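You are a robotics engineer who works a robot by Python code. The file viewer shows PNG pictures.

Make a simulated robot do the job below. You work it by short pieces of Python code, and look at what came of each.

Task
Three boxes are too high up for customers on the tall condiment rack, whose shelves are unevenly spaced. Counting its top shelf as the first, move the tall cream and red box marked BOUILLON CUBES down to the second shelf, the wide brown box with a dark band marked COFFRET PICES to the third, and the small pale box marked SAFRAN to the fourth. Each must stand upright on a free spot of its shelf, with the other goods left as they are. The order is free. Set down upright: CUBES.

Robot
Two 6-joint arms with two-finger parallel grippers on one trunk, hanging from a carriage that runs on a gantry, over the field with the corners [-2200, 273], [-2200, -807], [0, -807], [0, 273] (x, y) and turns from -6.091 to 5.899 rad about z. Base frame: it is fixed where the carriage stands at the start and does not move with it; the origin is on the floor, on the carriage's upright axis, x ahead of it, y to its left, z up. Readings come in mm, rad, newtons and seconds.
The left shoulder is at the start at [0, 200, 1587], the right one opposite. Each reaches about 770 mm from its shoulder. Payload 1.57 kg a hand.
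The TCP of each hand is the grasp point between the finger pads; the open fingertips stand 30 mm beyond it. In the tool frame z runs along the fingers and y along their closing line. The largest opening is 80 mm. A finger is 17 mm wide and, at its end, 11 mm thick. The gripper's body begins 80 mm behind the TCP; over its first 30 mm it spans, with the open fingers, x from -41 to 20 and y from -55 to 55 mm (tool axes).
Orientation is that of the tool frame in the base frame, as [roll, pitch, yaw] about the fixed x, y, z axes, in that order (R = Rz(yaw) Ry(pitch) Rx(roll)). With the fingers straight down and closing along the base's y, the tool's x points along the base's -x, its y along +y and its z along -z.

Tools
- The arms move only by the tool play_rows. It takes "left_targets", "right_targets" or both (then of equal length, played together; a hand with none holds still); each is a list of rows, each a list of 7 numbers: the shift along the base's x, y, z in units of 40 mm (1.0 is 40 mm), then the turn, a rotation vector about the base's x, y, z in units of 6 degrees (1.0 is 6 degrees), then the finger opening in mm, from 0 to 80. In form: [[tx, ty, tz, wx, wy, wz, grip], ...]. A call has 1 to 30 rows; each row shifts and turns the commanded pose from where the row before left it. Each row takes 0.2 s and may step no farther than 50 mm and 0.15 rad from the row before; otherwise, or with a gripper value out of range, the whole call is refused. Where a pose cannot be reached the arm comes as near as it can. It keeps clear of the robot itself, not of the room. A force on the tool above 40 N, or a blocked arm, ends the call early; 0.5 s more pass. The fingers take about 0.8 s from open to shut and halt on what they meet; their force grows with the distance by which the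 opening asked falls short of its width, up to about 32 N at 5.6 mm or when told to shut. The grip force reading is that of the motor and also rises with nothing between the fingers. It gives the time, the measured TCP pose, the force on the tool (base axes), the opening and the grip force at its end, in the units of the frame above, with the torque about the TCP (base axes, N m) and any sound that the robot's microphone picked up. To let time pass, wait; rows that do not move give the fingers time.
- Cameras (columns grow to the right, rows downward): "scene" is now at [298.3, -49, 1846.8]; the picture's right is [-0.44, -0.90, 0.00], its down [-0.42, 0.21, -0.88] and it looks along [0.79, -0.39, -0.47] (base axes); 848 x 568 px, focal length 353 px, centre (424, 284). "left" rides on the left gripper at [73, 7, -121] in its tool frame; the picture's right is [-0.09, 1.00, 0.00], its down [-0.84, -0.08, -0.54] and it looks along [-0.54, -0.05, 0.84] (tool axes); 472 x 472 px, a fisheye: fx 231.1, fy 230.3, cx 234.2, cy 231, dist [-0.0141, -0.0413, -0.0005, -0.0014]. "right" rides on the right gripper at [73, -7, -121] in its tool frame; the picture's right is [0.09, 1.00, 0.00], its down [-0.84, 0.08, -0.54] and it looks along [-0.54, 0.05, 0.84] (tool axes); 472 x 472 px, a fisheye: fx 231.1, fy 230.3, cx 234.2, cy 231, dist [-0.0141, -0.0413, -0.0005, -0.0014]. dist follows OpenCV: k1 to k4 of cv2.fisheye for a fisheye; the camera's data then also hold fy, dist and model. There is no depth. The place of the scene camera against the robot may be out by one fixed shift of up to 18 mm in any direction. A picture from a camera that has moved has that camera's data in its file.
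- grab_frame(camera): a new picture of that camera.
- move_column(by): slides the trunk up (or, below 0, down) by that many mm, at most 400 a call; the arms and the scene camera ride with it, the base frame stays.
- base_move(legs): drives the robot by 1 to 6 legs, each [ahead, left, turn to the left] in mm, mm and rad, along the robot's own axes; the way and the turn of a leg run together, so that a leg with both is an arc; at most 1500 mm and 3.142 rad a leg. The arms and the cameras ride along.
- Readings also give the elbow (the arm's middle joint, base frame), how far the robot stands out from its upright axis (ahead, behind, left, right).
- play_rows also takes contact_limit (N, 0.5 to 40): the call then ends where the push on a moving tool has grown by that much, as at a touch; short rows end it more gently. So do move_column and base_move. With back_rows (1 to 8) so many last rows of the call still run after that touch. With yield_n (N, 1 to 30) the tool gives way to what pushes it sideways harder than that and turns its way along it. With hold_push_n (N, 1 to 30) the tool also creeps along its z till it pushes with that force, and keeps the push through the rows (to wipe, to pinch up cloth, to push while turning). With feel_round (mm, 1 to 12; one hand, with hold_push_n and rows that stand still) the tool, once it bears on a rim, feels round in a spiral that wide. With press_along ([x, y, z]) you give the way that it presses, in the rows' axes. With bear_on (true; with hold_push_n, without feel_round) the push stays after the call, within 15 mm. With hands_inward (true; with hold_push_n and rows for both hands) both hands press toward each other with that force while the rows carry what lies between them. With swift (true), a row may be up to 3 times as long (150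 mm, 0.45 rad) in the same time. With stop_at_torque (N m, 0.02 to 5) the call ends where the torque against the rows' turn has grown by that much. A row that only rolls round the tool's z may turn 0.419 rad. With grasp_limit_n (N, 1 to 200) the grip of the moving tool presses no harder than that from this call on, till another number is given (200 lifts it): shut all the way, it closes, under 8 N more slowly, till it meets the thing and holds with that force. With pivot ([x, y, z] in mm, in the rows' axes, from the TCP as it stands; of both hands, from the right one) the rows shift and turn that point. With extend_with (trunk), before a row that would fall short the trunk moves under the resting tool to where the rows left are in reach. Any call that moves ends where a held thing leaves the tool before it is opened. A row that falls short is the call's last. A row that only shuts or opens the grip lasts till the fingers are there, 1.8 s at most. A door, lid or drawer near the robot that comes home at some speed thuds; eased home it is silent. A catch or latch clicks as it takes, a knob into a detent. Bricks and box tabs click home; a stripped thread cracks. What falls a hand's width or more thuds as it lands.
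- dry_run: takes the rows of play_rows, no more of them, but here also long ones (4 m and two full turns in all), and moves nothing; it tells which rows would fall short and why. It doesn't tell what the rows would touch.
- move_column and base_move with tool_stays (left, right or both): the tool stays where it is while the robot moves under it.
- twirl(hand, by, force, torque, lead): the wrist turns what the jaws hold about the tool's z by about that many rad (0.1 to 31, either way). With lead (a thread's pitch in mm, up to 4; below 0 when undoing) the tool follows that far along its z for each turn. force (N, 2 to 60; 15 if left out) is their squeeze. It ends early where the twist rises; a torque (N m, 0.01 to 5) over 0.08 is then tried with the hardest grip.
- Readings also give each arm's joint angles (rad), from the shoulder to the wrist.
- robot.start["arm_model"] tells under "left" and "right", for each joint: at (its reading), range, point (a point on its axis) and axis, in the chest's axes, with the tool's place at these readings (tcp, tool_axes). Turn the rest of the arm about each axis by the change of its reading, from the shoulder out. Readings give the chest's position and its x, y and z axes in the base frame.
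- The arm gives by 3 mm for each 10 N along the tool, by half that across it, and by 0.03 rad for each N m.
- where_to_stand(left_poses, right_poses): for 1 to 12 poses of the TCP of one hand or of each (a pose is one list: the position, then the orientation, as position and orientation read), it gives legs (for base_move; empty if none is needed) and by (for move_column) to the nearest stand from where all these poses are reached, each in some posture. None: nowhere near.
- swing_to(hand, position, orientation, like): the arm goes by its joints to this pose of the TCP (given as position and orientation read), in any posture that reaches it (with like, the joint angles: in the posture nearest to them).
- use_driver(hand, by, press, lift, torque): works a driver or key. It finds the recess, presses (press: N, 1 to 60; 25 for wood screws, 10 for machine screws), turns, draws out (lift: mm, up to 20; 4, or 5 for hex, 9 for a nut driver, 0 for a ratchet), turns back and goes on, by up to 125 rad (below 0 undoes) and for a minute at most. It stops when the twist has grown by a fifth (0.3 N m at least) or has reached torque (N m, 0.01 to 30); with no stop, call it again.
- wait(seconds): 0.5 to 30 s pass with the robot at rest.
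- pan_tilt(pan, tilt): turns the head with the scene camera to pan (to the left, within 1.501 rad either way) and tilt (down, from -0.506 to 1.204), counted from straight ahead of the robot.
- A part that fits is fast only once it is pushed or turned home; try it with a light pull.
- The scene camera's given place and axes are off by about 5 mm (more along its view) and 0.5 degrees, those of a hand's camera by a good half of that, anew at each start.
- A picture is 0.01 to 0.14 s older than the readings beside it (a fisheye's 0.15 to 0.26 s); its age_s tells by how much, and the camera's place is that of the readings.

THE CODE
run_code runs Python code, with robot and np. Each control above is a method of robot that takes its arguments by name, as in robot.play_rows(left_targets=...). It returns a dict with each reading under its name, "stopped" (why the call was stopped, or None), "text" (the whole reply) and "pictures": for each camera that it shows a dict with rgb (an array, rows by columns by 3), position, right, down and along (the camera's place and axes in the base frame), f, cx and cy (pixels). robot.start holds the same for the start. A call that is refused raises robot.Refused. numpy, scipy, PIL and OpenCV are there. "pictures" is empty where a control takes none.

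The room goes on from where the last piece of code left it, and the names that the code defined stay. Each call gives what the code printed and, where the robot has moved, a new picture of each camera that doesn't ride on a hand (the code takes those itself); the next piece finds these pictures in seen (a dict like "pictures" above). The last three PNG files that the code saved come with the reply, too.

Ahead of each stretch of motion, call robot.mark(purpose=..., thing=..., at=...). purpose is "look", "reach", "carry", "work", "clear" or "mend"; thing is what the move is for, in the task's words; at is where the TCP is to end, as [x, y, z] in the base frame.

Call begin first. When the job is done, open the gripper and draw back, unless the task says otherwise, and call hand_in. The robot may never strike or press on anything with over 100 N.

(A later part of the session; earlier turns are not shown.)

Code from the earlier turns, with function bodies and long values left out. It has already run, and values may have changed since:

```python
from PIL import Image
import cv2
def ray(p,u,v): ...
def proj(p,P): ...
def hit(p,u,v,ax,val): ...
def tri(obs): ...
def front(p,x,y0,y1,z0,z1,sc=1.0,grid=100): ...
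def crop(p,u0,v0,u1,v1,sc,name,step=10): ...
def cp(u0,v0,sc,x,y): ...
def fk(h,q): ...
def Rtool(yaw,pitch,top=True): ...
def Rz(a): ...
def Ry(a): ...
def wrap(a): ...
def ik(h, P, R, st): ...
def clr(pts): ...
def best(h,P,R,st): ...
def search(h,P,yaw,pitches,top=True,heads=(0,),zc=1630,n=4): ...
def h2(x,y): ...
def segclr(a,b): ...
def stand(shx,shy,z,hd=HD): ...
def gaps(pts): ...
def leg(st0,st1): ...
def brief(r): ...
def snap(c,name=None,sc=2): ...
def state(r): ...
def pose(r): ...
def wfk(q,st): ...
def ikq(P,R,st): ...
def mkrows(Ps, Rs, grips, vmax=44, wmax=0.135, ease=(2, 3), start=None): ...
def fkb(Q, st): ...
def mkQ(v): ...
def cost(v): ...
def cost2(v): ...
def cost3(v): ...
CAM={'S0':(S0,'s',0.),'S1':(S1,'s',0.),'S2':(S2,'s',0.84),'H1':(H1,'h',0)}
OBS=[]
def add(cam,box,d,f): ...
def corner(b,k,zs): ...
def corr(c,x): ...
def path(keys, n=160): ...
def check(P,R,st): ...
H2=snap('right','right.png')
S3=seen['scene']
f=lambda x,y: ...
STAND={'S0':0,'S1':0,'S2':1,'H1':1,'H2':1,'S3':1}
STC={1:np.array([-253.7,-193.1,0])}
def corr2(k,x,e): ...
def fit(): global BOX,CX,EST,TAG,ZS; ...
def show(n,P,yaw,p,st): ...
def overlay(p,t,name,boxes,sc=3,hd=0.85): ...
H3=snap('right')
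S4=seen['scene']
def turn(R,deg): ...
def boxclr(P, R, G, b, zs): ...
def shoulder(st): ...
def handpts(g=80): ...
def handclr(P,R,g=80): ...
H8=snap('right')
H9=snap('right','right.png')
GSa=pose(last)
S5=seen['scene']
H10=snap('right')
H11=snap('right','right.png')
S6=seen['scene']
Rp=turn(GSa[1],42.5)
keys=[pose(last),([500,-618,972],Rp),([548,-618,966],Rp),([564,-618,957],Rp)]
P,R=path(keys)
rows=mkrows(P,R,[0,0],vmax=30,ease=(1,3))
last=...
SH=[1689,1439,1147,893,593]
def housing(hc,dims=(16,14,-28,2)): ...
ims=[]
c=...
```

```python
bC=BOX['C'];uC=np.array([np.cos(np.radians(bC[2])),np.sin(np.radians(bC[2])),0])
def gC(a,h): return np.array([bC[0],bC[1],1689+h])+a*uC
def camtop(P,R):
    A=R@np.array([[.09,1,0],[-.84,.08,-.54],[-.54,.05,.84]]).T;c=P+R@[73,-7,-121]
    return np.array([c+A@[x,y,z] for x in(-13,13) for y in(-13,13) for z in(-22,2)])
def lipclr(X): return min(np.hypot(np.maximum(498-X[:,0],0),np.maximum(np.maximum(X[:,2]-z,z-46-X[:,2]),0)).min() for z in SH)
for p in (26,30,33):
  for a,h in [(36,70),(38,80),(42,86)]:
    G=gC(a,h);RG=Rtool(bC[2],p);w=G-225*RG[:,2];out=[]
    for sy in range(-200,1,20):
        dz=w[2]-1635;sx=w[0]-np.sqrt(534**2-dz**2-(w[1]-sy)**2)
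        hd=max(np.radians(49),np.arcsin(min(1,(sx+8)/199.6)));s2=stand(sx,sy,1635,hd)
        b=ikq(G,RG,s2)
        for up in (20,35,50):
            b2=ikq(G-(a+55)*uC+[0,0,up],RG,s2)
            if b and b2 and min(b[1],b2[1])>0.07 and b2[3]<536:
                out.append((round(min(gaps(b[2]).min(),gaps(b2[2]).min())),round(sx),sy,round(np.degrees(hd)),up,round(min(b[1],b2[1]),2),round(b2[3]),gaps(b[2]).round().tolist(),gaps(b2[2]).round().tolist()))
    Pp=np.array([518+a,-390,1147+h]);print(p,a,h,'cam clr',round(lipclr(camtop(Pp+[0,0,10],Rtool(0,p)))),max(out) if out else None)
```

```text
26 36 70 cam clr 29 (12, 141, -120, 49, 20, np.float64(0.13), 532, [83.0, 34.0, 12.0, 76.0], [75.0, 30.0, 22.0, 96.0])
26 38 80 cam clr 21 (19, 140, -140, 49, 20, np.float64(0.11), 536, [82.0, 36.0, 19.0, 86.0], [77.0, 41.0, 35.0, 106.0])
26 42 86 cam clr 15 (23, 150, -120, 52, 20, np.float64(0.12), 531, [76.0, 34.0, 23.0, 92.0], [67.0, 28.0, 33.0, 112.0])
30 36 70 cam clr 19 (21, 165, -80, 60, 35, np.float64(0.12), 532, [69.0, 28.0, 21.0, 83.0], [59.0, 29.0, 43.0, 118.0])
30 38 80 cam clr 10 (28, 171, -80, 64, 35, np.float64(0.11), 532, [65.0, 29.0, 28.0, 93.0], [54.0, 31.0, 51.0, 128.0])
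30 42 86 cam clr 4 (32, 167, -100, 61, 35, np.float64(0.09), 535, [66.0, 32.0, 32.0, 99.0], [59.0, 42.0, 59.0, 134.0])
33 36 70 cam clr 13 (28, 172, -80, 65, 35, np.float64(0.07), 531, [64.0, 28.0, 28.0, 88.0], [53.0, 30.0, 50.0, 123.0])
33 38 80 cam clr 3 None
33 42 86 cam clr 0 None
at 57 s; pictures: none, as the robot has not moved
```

```python
GC=gC(38,76);RC=Rtool(bC[2],30);w=GC-225*RC[:,2];zc=1631.8
for sy in (-70,-90,-110):
    sx=w[0]-np.sqrt(535**2-(w[2]-zc)**2-(w[1]-sy)**2);sC=stand(sx,sy,zc,np.radians(60));print(round(sx),sy,np.round(sC,1))
    show(' G',GC,bC[2],30,sC);show(' mid',GC-45*uC+[0,0,16],bC[2],30,sC);show(' pre',GC-92*uC+[0,0,30],bC[2],30,sC)
    show(' lift',GC-30*uC+[0,0,18],bC[2],30,sC)
```

```text
174 -70 [   0.8   29.8    1.  1631.8]
 G ([1.48, 1.79, 0.0, 0.58, 2.18, 1.72, 0.72], 'margin 0.29 D 535', [64.0, 28.0, 26.0, 89.0])
 mid ([1.39, 1.79, 0.0, 0.68, 2.11, 1.82, 0.67], 'margin 0.19 D 530', [56.0, 20.0, 31.0, 105.0])
 pre ([1.29, 1.81, 0.0, 0.71, 2.02, 1.9, 0.65], 'margin 0.11 D 528', [50.0, 18.0, 39.0, 119.0])
 lift ([1.42, 1.83, 0.0, 0.58, 2.14, 1.77, 0.71], 'margin 0.23 D 535', [61.0, 32.0, 39.0, 107.0])
165 -90 [  -8.     9.8    1.  1631.8]
 G ([1.44, 1.79, 0.0, 0.58, 2.15, 1.74, 0.73], 'margin 0.26 D 535', [69.0, 31.0, 26.0, 89.0])
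 mid ([1.35, 1.8, 0.0, 0.64, 2.08, 1.83, 0.7], 'margin 0.17 D 532', [62.0, 26.0, 33.0, 105.0])
 pre ([1.24, 1.83, 0.0, 0.64, 2.0, 1.9, 0.7], 'margin 0.10 D 532', [58.0, 29.0, 44.0, 119.0])
 lift ([1.38, 1.84, 0.0, 0.55, 2.11, 1.79, 0.74], 'margin 0.22 D 536', [67.0, 38.0, 41.0, 107.0])
157 -110 [ -15.7  -10.2    1.  1631.8]
 G ([1.39, 1.79, 0.0, 0.58, 2.12, 1.77, 0.75], 'margin 0.24 D 535', [73.0, 34.0, 26.0, 89.0])
 mid ([1.3, 1.82, 0.0, 0.61, 2.05, 1.85, 0.74], 'margin 0.16 D 534', [67.0, 33.0, 36.0, 105.0])
 pre ([1.2, 1.86, 0.0, 0.57, 1.98, 1.91, 0.76], 'margin 0.10 D 535', [66.0, 41.0, 49.0, 119.0])
 lift ([1.33, 1.85, 0.0, 0.52, 2.08, 1.81, 0.77], 'margin 0.20 D 537', [72.0, 45.0, 43.0, 107.0])
at 57 s; pictures: none, as the robot has not moved
```

```python
P0,R0_=pose(last);Pe=np.array([440,-624,962.])
P,R=path([(P0,R0_),(P0+[-75,0,6],R0_),(Pe,R0_)])
rows=[[0,0,0,0,0,0,80]]+mkrows(P,R,[80,80],vmax=36,ease=(2,1))
robot.mark(purpose="clear",thing="box marked SAFRAN",at=Pe.tolist())
last=robot.play_rows(right_targets=rows);brief(last)
H13=snap('right','right.png')
st=state(last);sC=stand(158,-105,1631.8,np.radians(60))
PreC=GC-100*uC+[0,0,27];show('pre',PreC,bC[2],30,sC);show('G',GC,bC[2],30,sC)
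def transfer(P,R,sa,sb):
    B=Rz(sb[2]-sa[2]);return B@(P-[sa[0],sa[1],sa[3]])+[sb[0],sb[1],sb[3]],B@R
Pt,Rt=transfer(PreC,RC,sC,st);print(Pt)
qa=np.array(last['right_joint angles']);qb=ikq(Pt,Rt,st)[0];print(qa,qb)
T=np.linspace(0,1,160)[:,None]
P,R,el,w=fkb(qa+(qb-qa)*T,st);print(P[::16].round(),handclr(P,R)[::16].round())
```

```text
{'stopped': None, 't': 59.3, 'right_position': [440.5, -624.4, 962.5], 'right_orientation': [-3.136, -1.216, 0.001], 'right_wrist_force': [-0.4, 0.1, -1.1], 'right_wrist_torque': [0.01, -0.01, 0.0], 'right_opening': 79.9, 'right_gripper_force': 0.0, 'right_joint angles': [0.408, 0.295, 0.0, 1.798, 2.639, 0.97, 0.464], 'right_elbow': [30.7, -722.3, 951.0], 'robot x, y, heading': [-226.1, -643.5, 0.854], 'chest position': [-228.1, -640.5, 1231.8], 'trunk travel left (down, up)': [-231.0, 405.0]}
>> ["right joints allow a turn about the tool's z of: [2.443, -3.491]"]
pre ([1.19, 1.84, 0.0, 0.62, 1.97, 1.92, 0.74], 'margin 0.08 D 533', [63.0, 33.0, 43.0, 116.0])
G ([1.4, 1.8, 0.0, 0.56, 2.13, 1.76, 0.76], 'margin 0.25 D 536', [73.0, 36.0, 28.0, 89.0])
[  302.89 -1112.55  1392.  ]
[0.41 0.29 0.   1.8  2.64 0.97 0.46] [1.19 1.84 0.   0.62 1.97 1.92 0.74]
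[[  441.  -624.   962.]
 [  482.  -671.   987.]
 [  514.  -726.  1018.]
 [  533.  -785.  1056.]
 [  538.  -847.  1099.]
 [  530.  -908.  1146.]
 [  507.  -966.  1196.]
 [  471. -1018.  1247.]
 [  423. -1061.  1298.]
 [  364. -1094.  1348.]] [60. 72. 29.  0.  0.  0. 24. 16. 37. 65.]
at 59 s; pictures: scene, right.png
```

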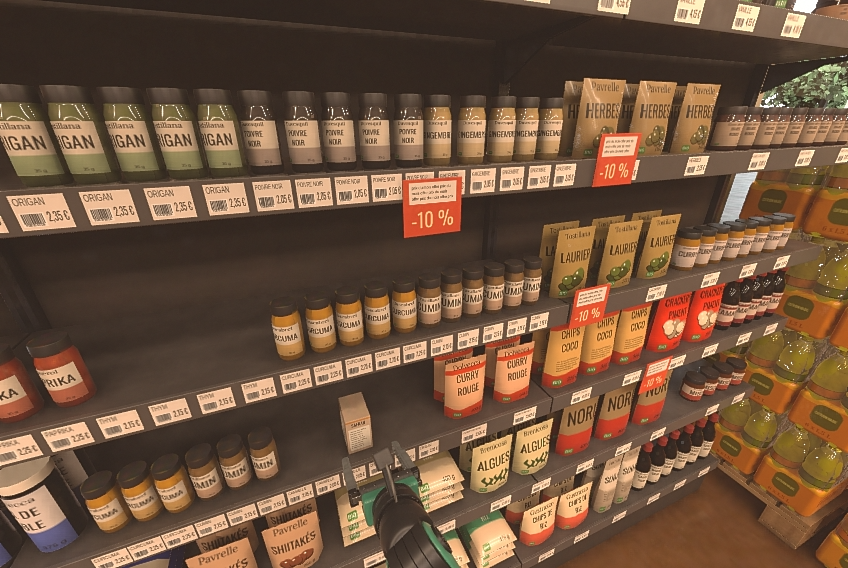

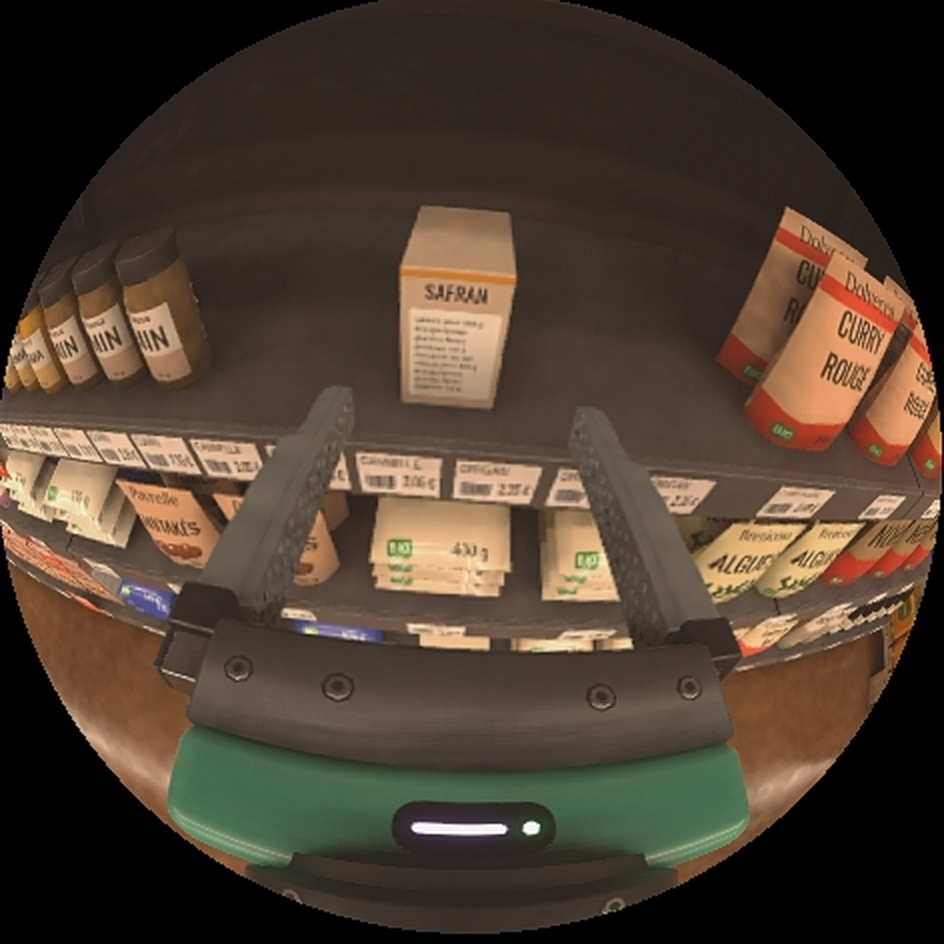

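```python
yt=np.degrees(np.arctan2(Rt[1,2],Rt[0,2]));print(yt)
keys=[pose(last),([400,-730,1060],Rtool(-22,22)),([352,-920,1225],Rtool(-63,26)),(Pt,Rt)]
P,R=path(keys);check(P,R,st);print(handclr(P,R)[::10].round())
print(np.array([ikq(p,r,st)[0] for p,r in zip(P[::16],R[::16])]))
rows=mkrows(P,R,[80,80],vmax=46,ease=(1,3));print(len(rows),robot.dry_run(right_targets=rows)['text'])
```

```text
-105.28766506367826
min margin 0.01, D 310..533, gaps [297. 231. 121. 116.] q end [1.19 1.84 0.   0.62 1.97 1.92 0.74]
[ 60.  88.  94.  74.  60.  57.  62.  67.  78.  92. 112. 135. 128. 119. 117. 111.]
[[0.41 0.3  0.   1.8  2.64 0.98 0.46]
 [0.42 0.31 0.   2.   2.55 1.24 0.46]
 [0.44 0.39 0.   2.13 2.45 1.48 0.42]
 [0.49 0.51 0.   2.19 2.34 1.67 0.34]
 [0.56 0.66 0.   2.19 2.22 1.82 0.25]
 [0.65 0.83 0.   2.13 2.11 1.91 0.18]
 [0.75 0.99 0.   2.   2.01 1.97 0.15]
 [0.86 1.16 0.   1.83 1.94 1.99 0.16]
 [0.97 1.33 0.   1.58 1.9  1.99 0.24]
 [1.09 1.54 0.   1.23 1.9  1.99 0.41]]
17 every row is in reach
at 59 s; pictures: scene
```

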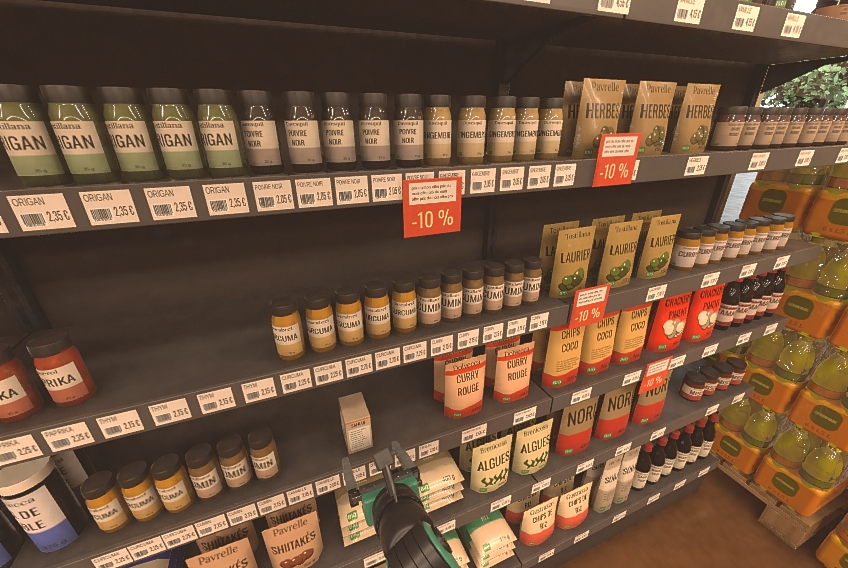

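```python
keys=[pose(last),([408,-745,1050],Rtool(-22,19)),([378,-950,1200],Rtool(-63,20)),(Pt,Rt)]
P,R=path(keys);check(P,R,st);print(handclr(P,R).min())
rows=mkrows(P,R,[80,80],vmax=46,ease=(1,3));d=robot.dry_run(right_targets=rows)['text'];print(len(rows),d)
assert d.startswith('every') and handclr(P,R).min()>35
robot.mark(purpose="reach",thing="box marked COFFRET EPICES",at=GC.tolist())
last=robot.play_rows(right_targets=rows);brief(last);assert last['stopped'] is None
last=robot.move_column(by=400);brief(last);assert last['stopped'] is None
s1=(sC[0]-150,sC[1],sC[2],sC[3])
last=robot.base_move(legs=[leg(state(last),s1)]);brief(last)
H14=snap('right');H14=snap('right');overlay(H14,'h','a.png',[(BOX['C'],ZS)]);print(state(last),shoulder(state(last)),PreC)
```

```text
min margin 0.07, D 318..533, gaps [299. 234. 116. 111.] q end [1.19 1.84 0.   0.62 1.97 1.92 0.74]
44.4575595200483
17 every row is in reach
{'stopped': None, 't': 63.1, 'right_position': [302.8, -1113.6, 1390.7], 'right_orientation': [3.135, -1.047, -1.836], 'right_wrist_force': [0.3, 0.4, 0.4], 'right_wrist_torque': [-0.02, -0.01, 0.0], 'right_opening': 79.9, 'right_gripper_force': 0.0, 'right_joint angles': [1.194, 1.833, 0.0, 0.627, 1.967, 1.929, 0.735], 'right_elbow': [187.5, -868.2, 1342.6], 'robot x, y, heading': [-226.1, -643.5, 0.854], 'chest position': [-228.0, -640.5, 1231.8], 'trunk travel left (down, up)': [-231.0, 405.0]}
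>> ["right joints allow a turn about the tool's z of: [2.269, -3.665]"]
{'stopped': None, 't': 68.5, 'right_position': [302.2, -1113.4, 1791.8], 'right_orientation': [3.139, -1.047, -1.834], 'right_wrist_force': [0.6, 0.4, -0.8], 'right_wrist_torque': [-0.02, 0.01, 0.02], 'right_opening': 79.9, 'right_gripper_force': 0.0, 'right_joint angles': [1.194, 1.827, 0.0, 0.634, 1.969, 1.927, 0.733], 'right_elbow': [191.9, -870.0, 1741.4], 'robot x, y, heading': [-226.1, -643.5, 0.854], 'chest position': [-228.2, -642.1, 1631.7], 'trunk travel left (down, up)': [-631.0, 5.0]}
{'stopped': None, 't': 72.2, 'right_position': [451.5, -378.2, 1790.4], 'right_orientation': [3.14, -1.049, -1.647], 'right_wrist_force': [-1.0, -0.1, -0.4], 'right_wrist_torque': [-0.04, -0.04, -0.03], 'right_opening': 79.9, 'right_gripper_force': 0.1, 'right_joint angles': [1.194, 1.829, 0.0, 0.63, 1.969, 1.927, 0.733], 'right_elbow': [296.5, -158.5, 1740.4], 'robot x, y, heading': [-156.3, -12.1, 1.041], 'chest position': [-157.8, -12.4, 1632.7], 'trunk travel left (down, up)': [-632.0, 4.0]}
(-157.8, -12.4, 1.0431835447075153, 1632.7) [  14.66 -112.89 1632.7 ] [ 597.5  -365.48 1792.  ]
at 72 s; pictures: scene, a.png
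```

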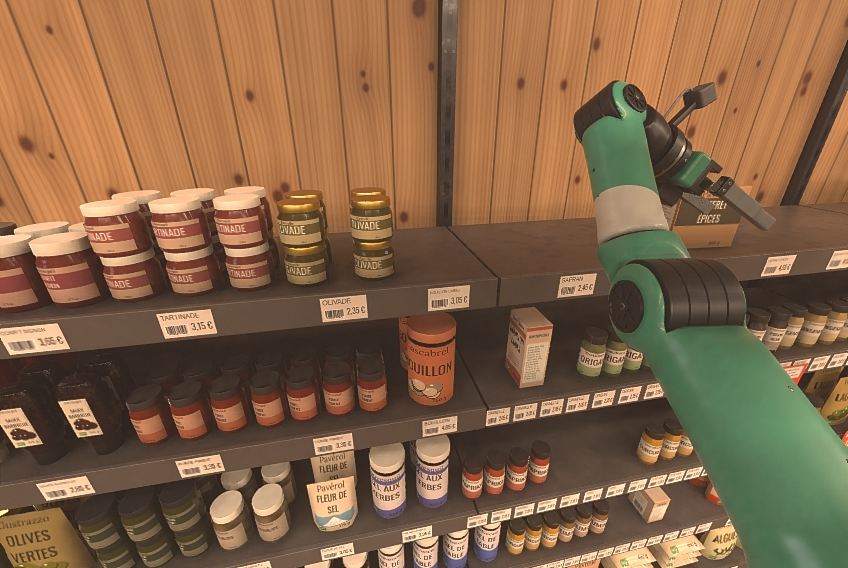

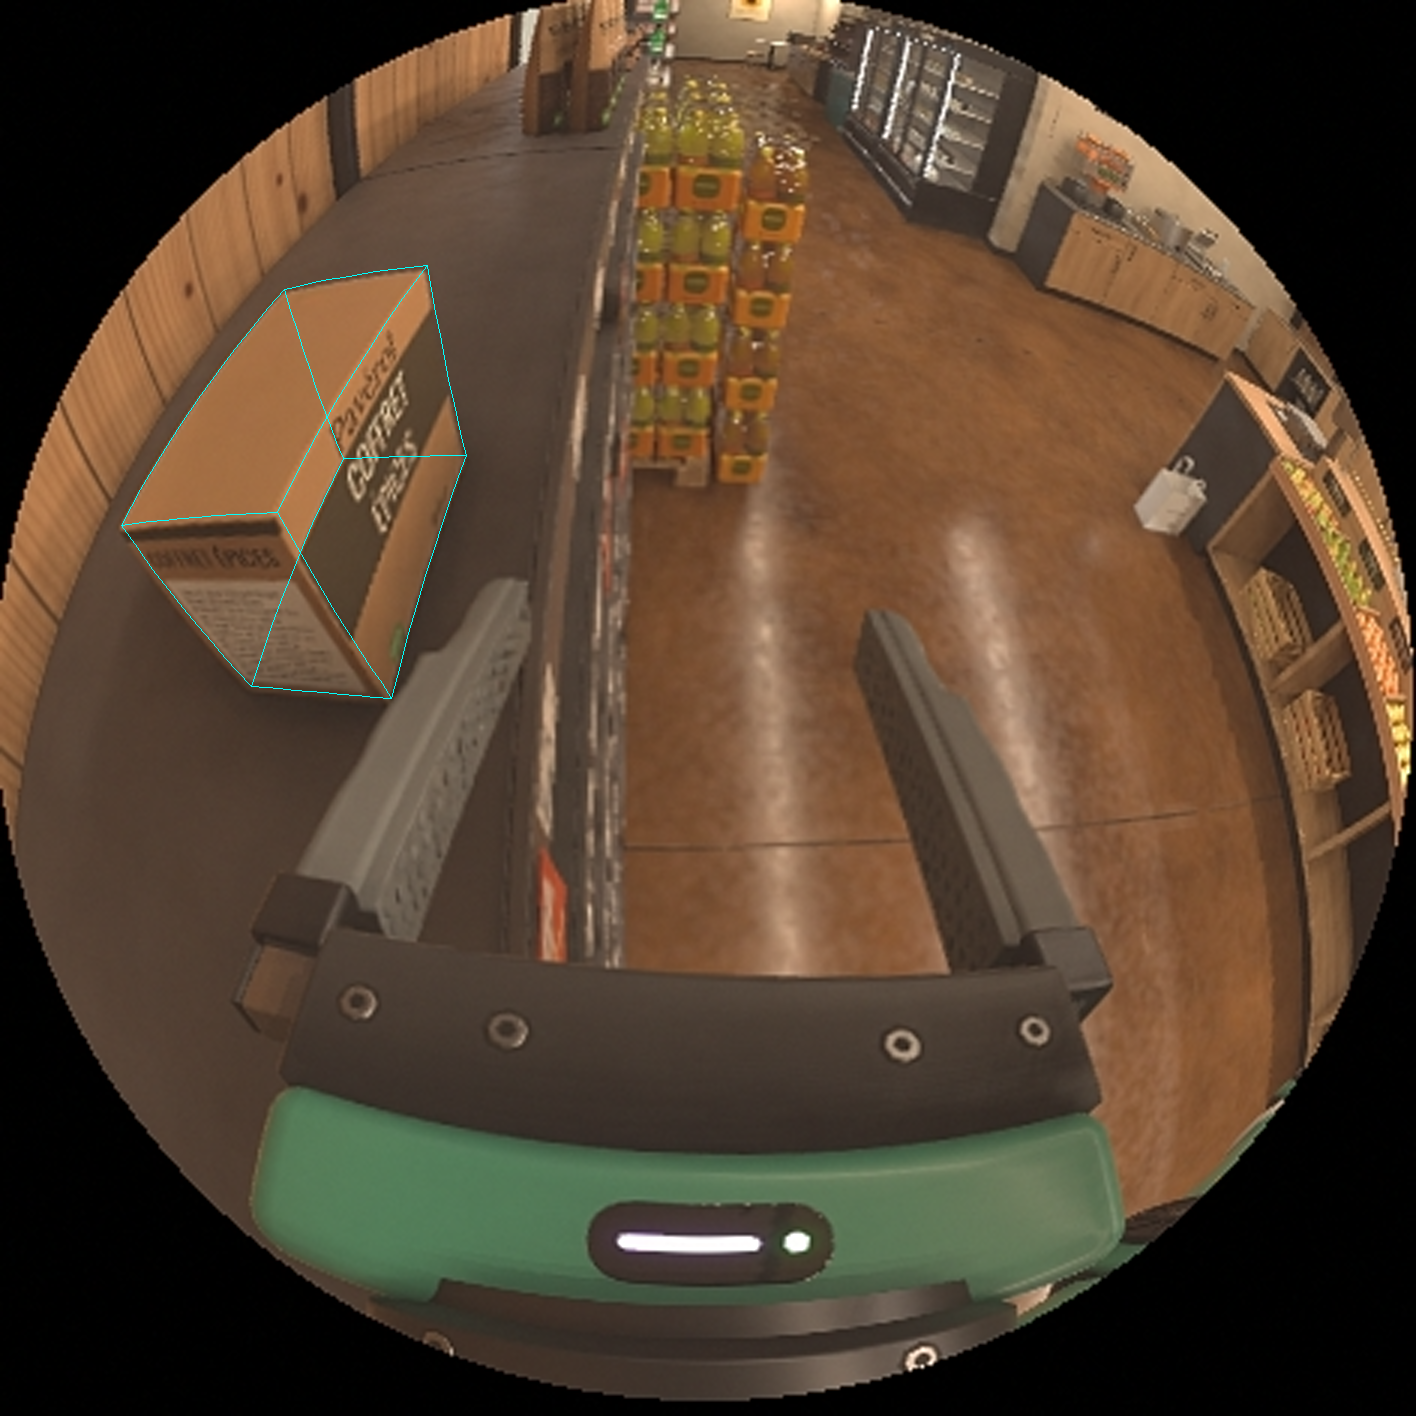

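```python
S7=seen['scene'];st=state(last);c=corr((S7,'s',st[2]),CX)
X=ikq(*pose(last),st)[2];u0,v0,sc=540,60,3
im=np.ascontiguousarray(cv2.resize(S7['rgb'][v0:420,u0:848],None,fx=sc,fy=sc,interpolation=cv2.INTER_CUBIC))
def ring(x,d,r):
    d=d/np.linalg.norm(d);a=np.cross(d,[0,0,1]);a/=np.linalg.norm(a);b=np.cross(d,a);t=np.linspace(0,2*np.pi,40)[:,None];return x+r*(np.cos(t)*a+np.sin(t)*b)
d=X[4]-X[3]
for f in(-.15,0,.25,.5,.75,1): cv2.polylines(im,[((proj(c,ring(X[3]+f*d,d,37))-[u0,v0]+.5)*sc).astype(np.int32)],True,(255,255,0),1)
cv2.polylines(im,[((proj(c,ring(X[1],X[1]-X[0],48))-[u0,v0]+.5)*sc).astype(np.int32)],True,(255,255,0),1)
cv2.polylines(im,[((proj(c,np.linspace([498,-100,1689],[498,-900,1689],20))-[u0,v0]+.5)*sc).astype(np.int32)],False,(0,255,255),1)
Image.fromarray(im).save('a.png')
ch=corr((H14,'h',0),CX);print([hit(ch,u/3-.5,v/3-.5,2,1686).round() for u,v in[(525,945),(528,700),(578,300)]])
s2=(st[0]+PreC[0]-451.5,st[1]+PreC[1]+378.2,st[2],st[3]);print(s2);show('G',GC,bC[2],30,s2);show('pre',PreC,bC[2],30,s2)
```

```text
[array([ 500., -335., 1686.]), array([ 503., -424., 1686.]), array([ 507., -702., 1686.])]
(np.float64(-11.795713891797448), np.float64(0.3223872419867462), 1.0431835447075153, 1632.7)
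G ([1.41, 1.79, 0.0, 0.59, 2.14, 1.76, 0.74], 'margin 0.25 D 535', [71.0, 32.0, 26.0, 89.0])
pre ([1.2, 1.82, 0.0, 0.66, 1.97, 1.93, 0.71], 'margin 0.08 D 531', [60.0, 27.0, 41.0, 116.0])
at 72 s; pictures: a.png
```

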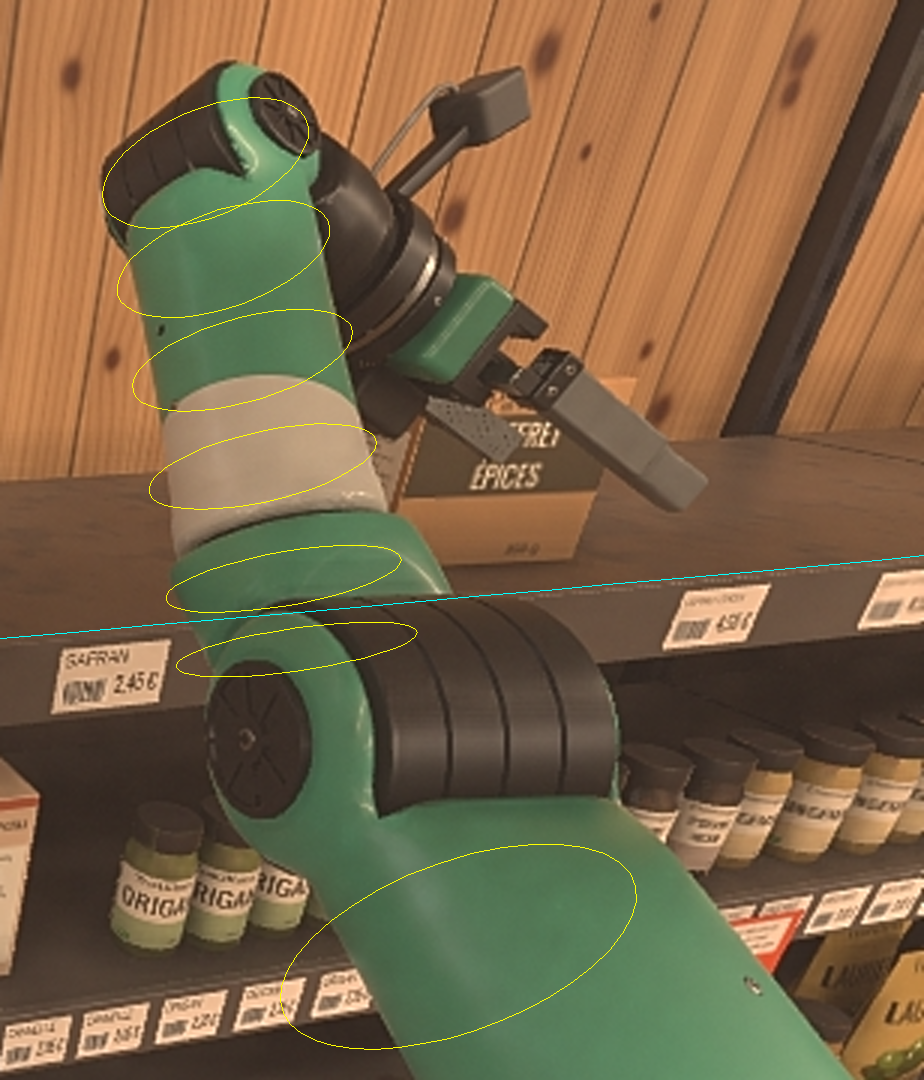

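```python
robot.mark(purpose="reach",thing="box marked COFFRET EPICES",at=GC.tolist())
last=robot.base_move(legs=[leg(st,s2)]);brief(last)
H15=snap('right');H15=snap('right');overlay(H15,'h','a.png',[(BOX['C'],ZS)]);st=state(last);print(st,shoulder(st))
show('G',GC,bC[2],30,st)
crop(H15,165,90,315,250,6,'b.png',10)
```

```text
{'stopped': None, 't': 73.8, 'right_position': [599.6, -368.5, 1791.6], 'right_orientation': [3.138, -1.047, -1.647], 'right_wrist_force': [0.7, -0.3, -0.1], 'right_wrist_torque': [0.01, -0.05, 0.0], 'right_opening': 79.9, 'right_gripper_force': 0.0, 'right_joint angles': [1.194, 1.831, 0.0, 0.63, 1.969, 1.927, 0.733], 'right_elbow': [443.3, -148.3, 1740.8], 'robot x, y, heading': [-10.1, -6.1, 1.04], 'chest position': [-8.5, -4.5, 1633.2], 'trunk travel left (down, up)': [-632.0, 4.0]}
(-8.5, -4.5, 1.0414510208586873, 1633.2) [ 163.78 -105.29 1633.2 ]
G ([1.4, 1.75, 0.0, 0.67, 2.12, 1.79, 0.7], 'margin 0.22 D 530', [65.0, 21.0, 19.0, 89.0])
at 74 s; pictures: scene, a.png, b.png
```

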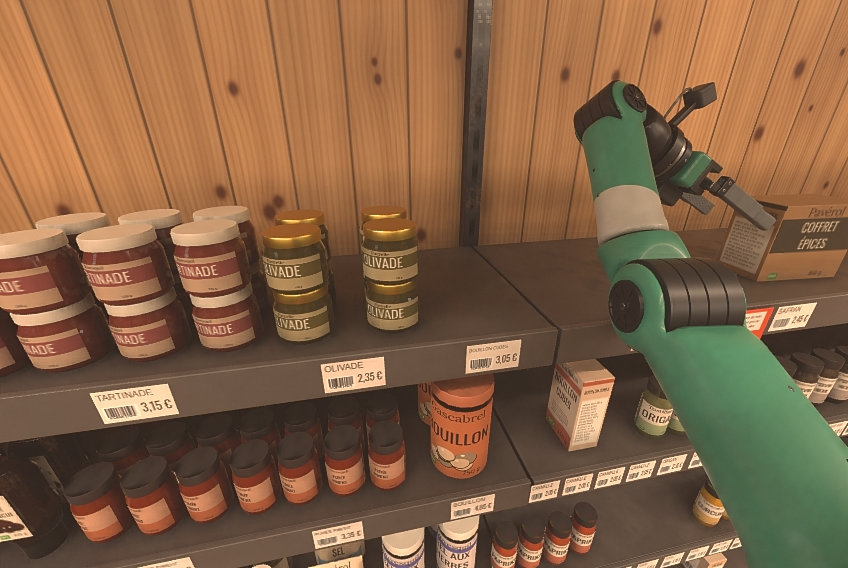

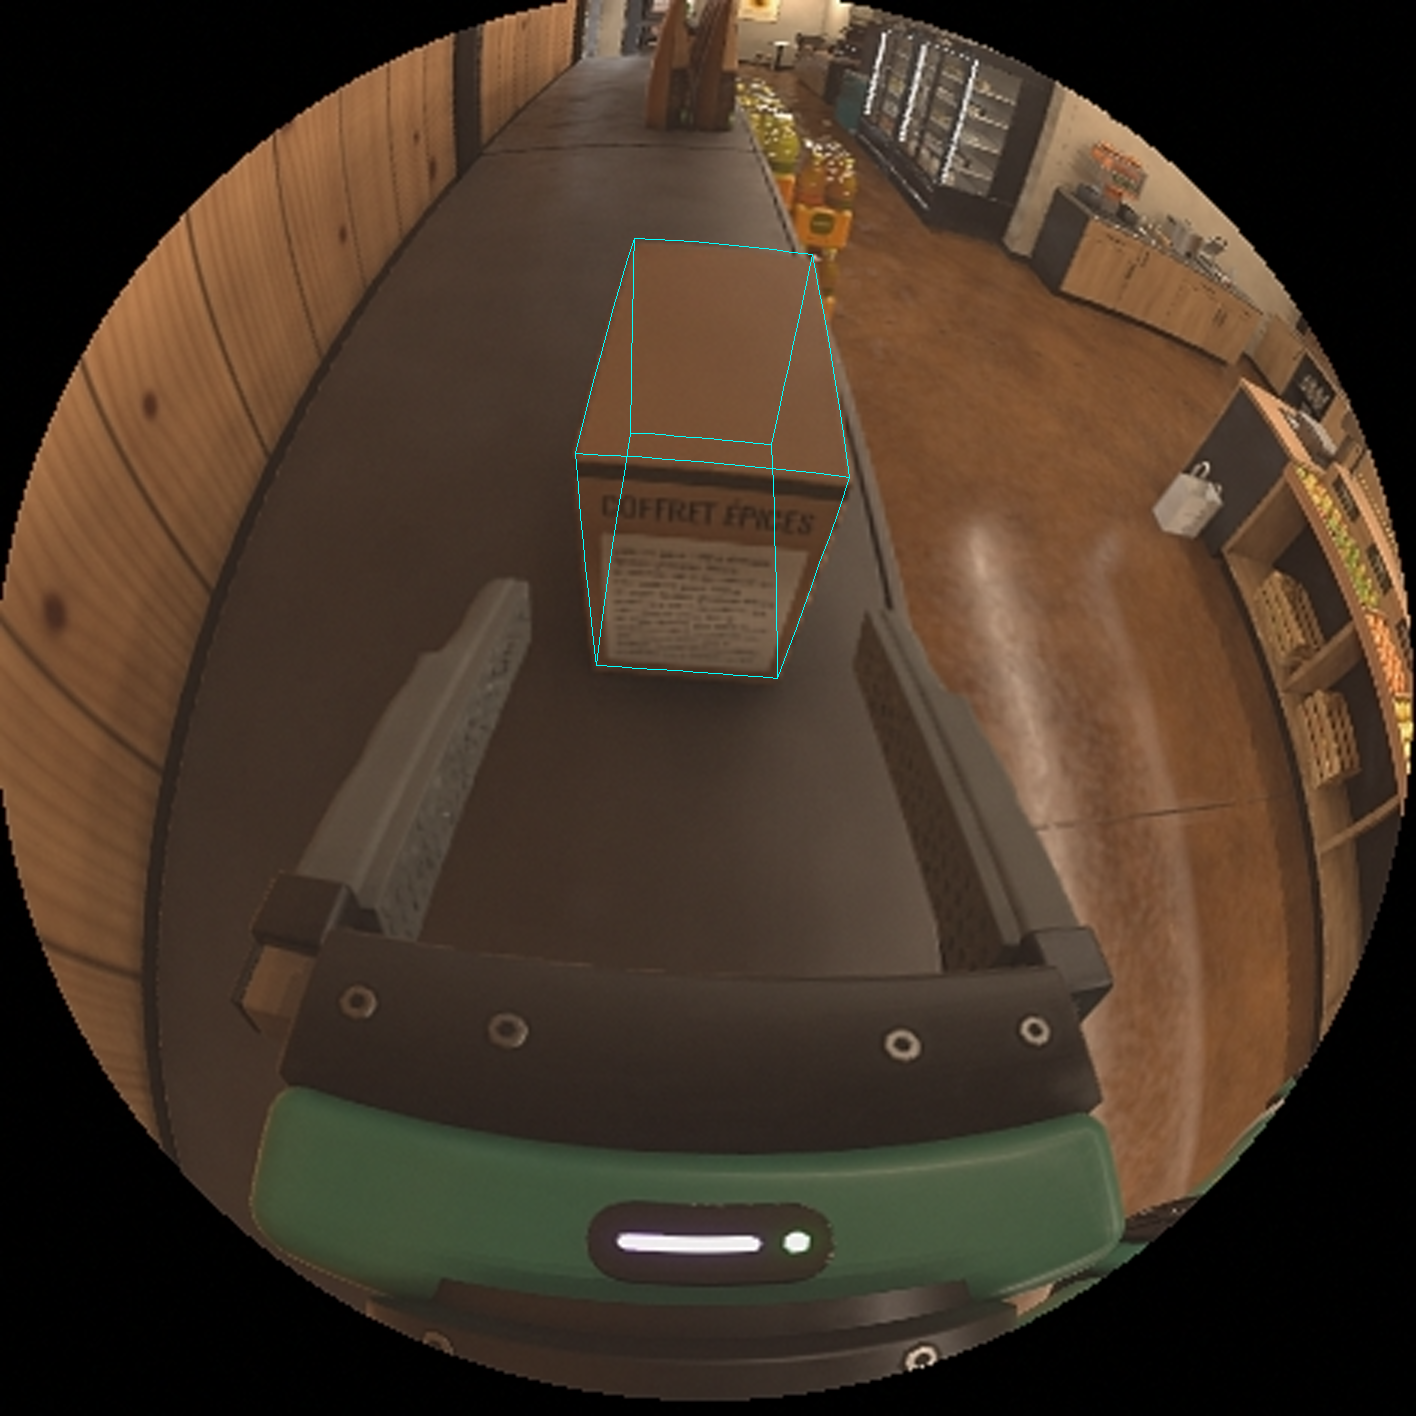

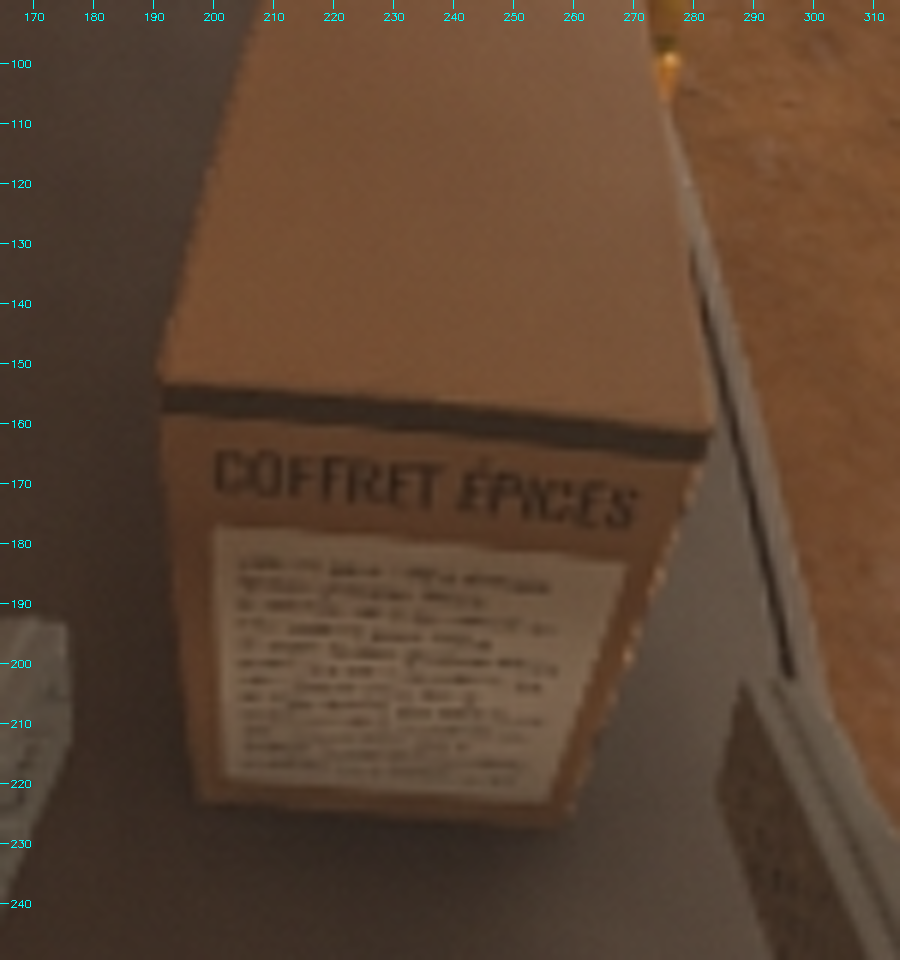

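```python
def state2(r):
    s=state(r);P,R=pose(r);Pf=fkb(np.array([r['right_joint angles']]),(0,0,s[2],0))[0][0];C=P-Pf
    return (C[0],C[1],s[2],C[2])
st=state2(last);print(st,state(last));show('now',pose(last)[0],bC[2],30,st)
for a,h in[(38,76),(38,80),(42,78),(44,80)]:
    show(f'{a} {h}',gC(a,h),bC[2],30,st)
    print('   cam',[round(lipclr(camtop(np.array([xe+a,-390,1147+h+up]),Rtool(0,30)))) for xe,up in[(514,0),(514,8),(504,14),(490,18)]])
GC=gC(40,79)
P,R=path([pose(last),(GC-55*uC+[0,0,19],RC),(GC,RC)]);check(P,R,st)
print(np.array([[ikq(p,r,st)[3],*gaps(ikq(p,r,st)[2])] for p,r in zip(P[::20],R[::20])]).round())
rows=mkrows(P,R,[80,80],vmax=18,ease=(2,3));print(len(rows),robot.dry_run(right_targets=rows)['text'])
```

```text
(np.float64(-9.835538083727897), np.float64(-3.83803306272182), 1.0414510208586873, np.float64(1632.1385154033192)) (-8.5, -4.5, 1.0414510208586873, 1633.2)
now ([1.19, 1.82, 0.0, 0.65, 1.97, 1.93, 0.72], 'margin 0.08 D 531', [58.0, 26.0, 40.0, 116.0])
38 76 ([1.4, 1.77, 0.0, 0.64, 2.13, 1.78, 0.71], 'margin 0.23 D 532', [67.0, 25.0, 21.0, 89.0])
   cam [23, 17, 23, 34]
38 80 ([1.4, 1.79, 0.0, 0.6, 2.13, 1.77, 0.73], 'margin 0.23 D 534', [68.0, 30.0, 27.0, 93.0])
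   cam [20, 14, 22, 32]
42 78 ([1.41, 1.79, 0.0, 0.6, 2.14, 1.77, 0.73], 'margin 0.24 D 534', [69.0, 30.0, 26.0, 91.0])
   cam [20, 13, 19, 30]
44 80 ([1.41, 1.81, 0.0, 0.57, 2.14, 1.75, 0.74], 'margin 0.25 D 535', [70.0, 35.0, 30.0, 93.0])
   cam [17, 10, 16, 27]
min margin 0.08, D 532..534, gaps [59. 28. 26. 92.] q end [1.41 1.79 0.   0.6  2.13 1.77 0.73]
[[533.  59.  29.  42. 116.]
 [532.  59.  28.  41. 115.]
 [532.  60.  28.  39. 114.]
 [532.  61.  28.  38. 112.]
 [532.  63.  29.  37. 110.]
 [533.  64.  30.  35. 107.]
 [533.  66.  30.  33. 102.]
 [533.  67.  30.  30.  97.]]
9 every row is in reach
at 74 s; pictures: scene
```

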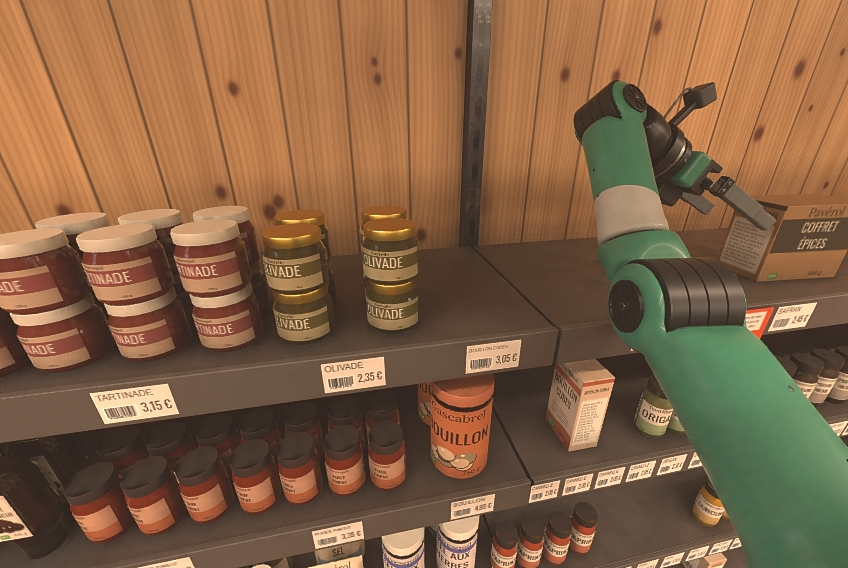

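```python
robot.mark(purpose="reach",thing="box marked COFFRET EPICES",at=GC.tolist())
last=robot.play_rows(right_targets=rows);brief(last)
H16=snap('right');H16=snap('right');overlay(H16,'h','a.png',[(BOX['C'],ZS)],sc=2)
```

```text
{'stopped': None, 't': 75.9, 'right_position': [590.5, -467.2, 1765.9], 'right_orientation': [3.137, -1.049, -1.639], 'right_wrist_force': [-0.8, 0.0, -0.4], 'right_wrist_torque': [0.0, 0.03, -0.01], 'right_opening': 79.9, 'right_gripper_force': 0.0, 'right_joint angles': [1.405, 1.778, 0.0, 0.625, 2.131, 1.775, 0.716], 'right_elbow': [432.7, -206.9, 1726.5], 'robot x, y, heading': [-6.1, -1.6, 1.04], 'chest position': [-9.6, -3.7, 1632.5], 'trunk travel left (down, up)': [-632.0, 4.0]}
>> ["right joints allow a turn about the tool's z of: [2.269, -3.665]"]
at 76 s; pictures: scene, a.png
```

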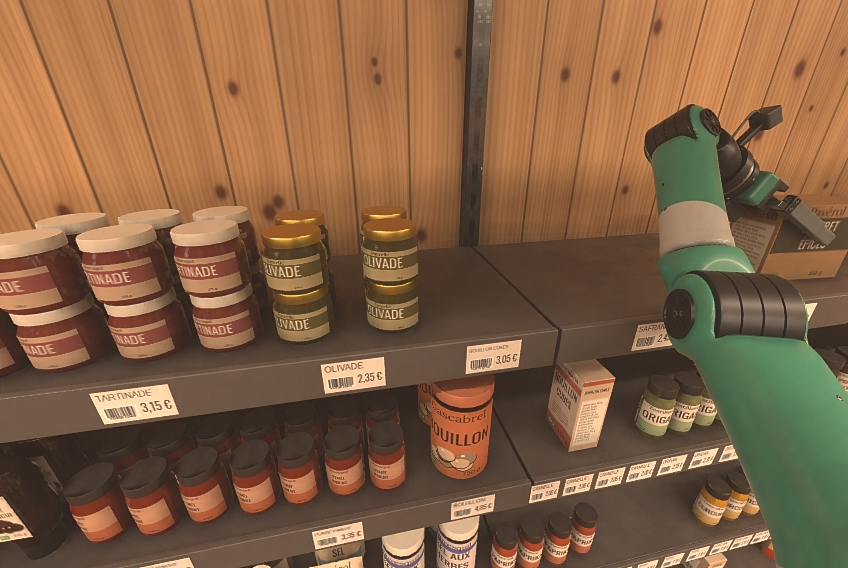

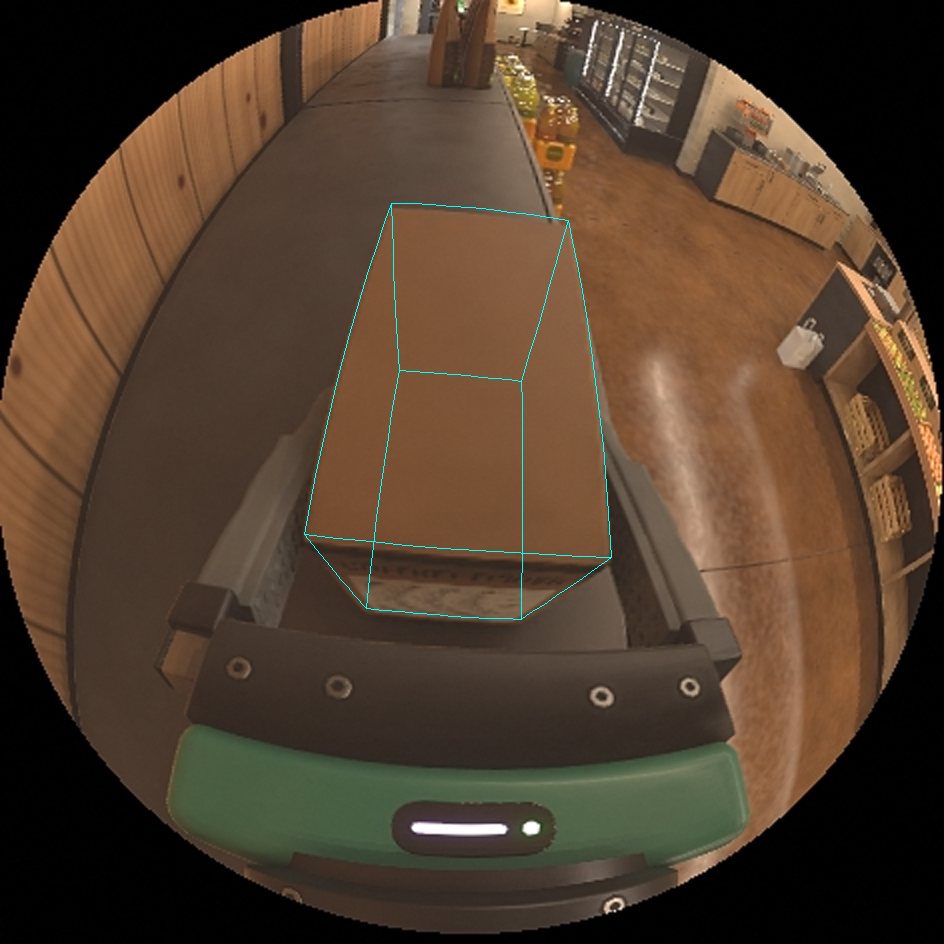

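```python
last=robot.play_rows(right_targets=[[0,0,0,0,0,0,0]],grasp_limit_n=32);brief(last)
GCa=pose(last);st=state2(last);P0,R0_=GCa
Pl=P0-28*uC+[0,0,20];P,R=path([(P0,R0_),(P0-6*uC+[0,0,8],R0_),(Pl,R0_)]);check(P,R,st)
# shelf 3 from the close scene view
c=corr((S6,'s',.85),CX);Image.fromarray(front(c,499,-650,-200,1080,1470,2.5,50)).save('a.png')
print([hit(c,u,v,2,1147).round() for u,v in[(97,388),(274,352)]])
for sx,sy in[(-20,-540),(-30,-520),(-20,-570)]:
    s2=stand(sx,sy,st[3],st[2]);print(sx,sy,transfer(Pl,R0_,st,s2)[0])
    show(' place',[556,-388,1224],0,30,s2);show(' pre',[385,-388,1245],0,30,s2)
```

```text
{'stopped': None, 't': 76.9, 'right_position': [590.7, -467.3, 1766.1], 'right_orientation': [3.139, -1.049, -1.64], 'right_wrist_force': [-0.7, 0.4, 0.2], 'right_wrist_torque': [0.01, -0.03, 0.06], 'right_opening': 68.3, 'right_gripper_force': 31.5, 'right_joint angles': [1.405, 1.778, 0.0, 0.625, 2.131, 1.773, 0.716], 'right_elbow': [432.7, -206.6, 1729.8], 'robot x, y, heading': [-6.1, -1.6, 1.04], 'chest position': [-9.6, -3.7, 1632.5], 'trunk travel left (down, up)': [-632.0, 4.0]}
>> ["right joints allow a turn about the tool's z of: [2.269, -3.665]"]
min margin 0.20, D 533..536, gaps [67. 26. 23. 90.] q end [1.35 1.85 0.   0.56 2.09 1.81 0.74]
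[array([ 559., -258., 1147.]), array([ 554., -497., 1147.])]
-20 -540 [ 409.25 -875.18 1786.1 ]
 place ([0.66, 0.51, 0.0, 1.0, 2.52, 0.58, 0.73], 'margin 0.34 D 506', [361.0, 305.0, 111.0, 76.0])
 pre ([0.41, -0.03, 0.0, 1.87, 2.49, 0.99, 0.74], 'margin 0.37 D 378', [470.0, 455.0, 273.0, 186.0])
-30 -520 [ 399.25 -855.18 1786.1 ]
 place ([0.71, 0.52, 0.0, 0.97, 2.58, 0.55, 0.66], 'margin 0.28 D 508', [366.0, 309.0, 111.0, 76.0])
 pre ([0.5, -0.04, 0.0, 1.88, 2.56, 0.95, 0.66], 'margin 0.30 D 376', [480.0, 466.0, 273.0, 186.0])
-20 -570 [ 409.25 -905.18 1786.1 ]
 place ([0.59, 0.57, 0.0, 0.89, 2.4, 0.59, 0.88], 'margin 0.46 D 515', [352.0, 296.0, 111.0, 76.0])
 pre ([0.33, 0.03, 0.0, 1.8, 2.42, 1.04, 0.82], 'margin 0.44 D 391', [465.0, 442.0, 273.0, 186.0])
at 77 s; pictures: scene, a.png
```

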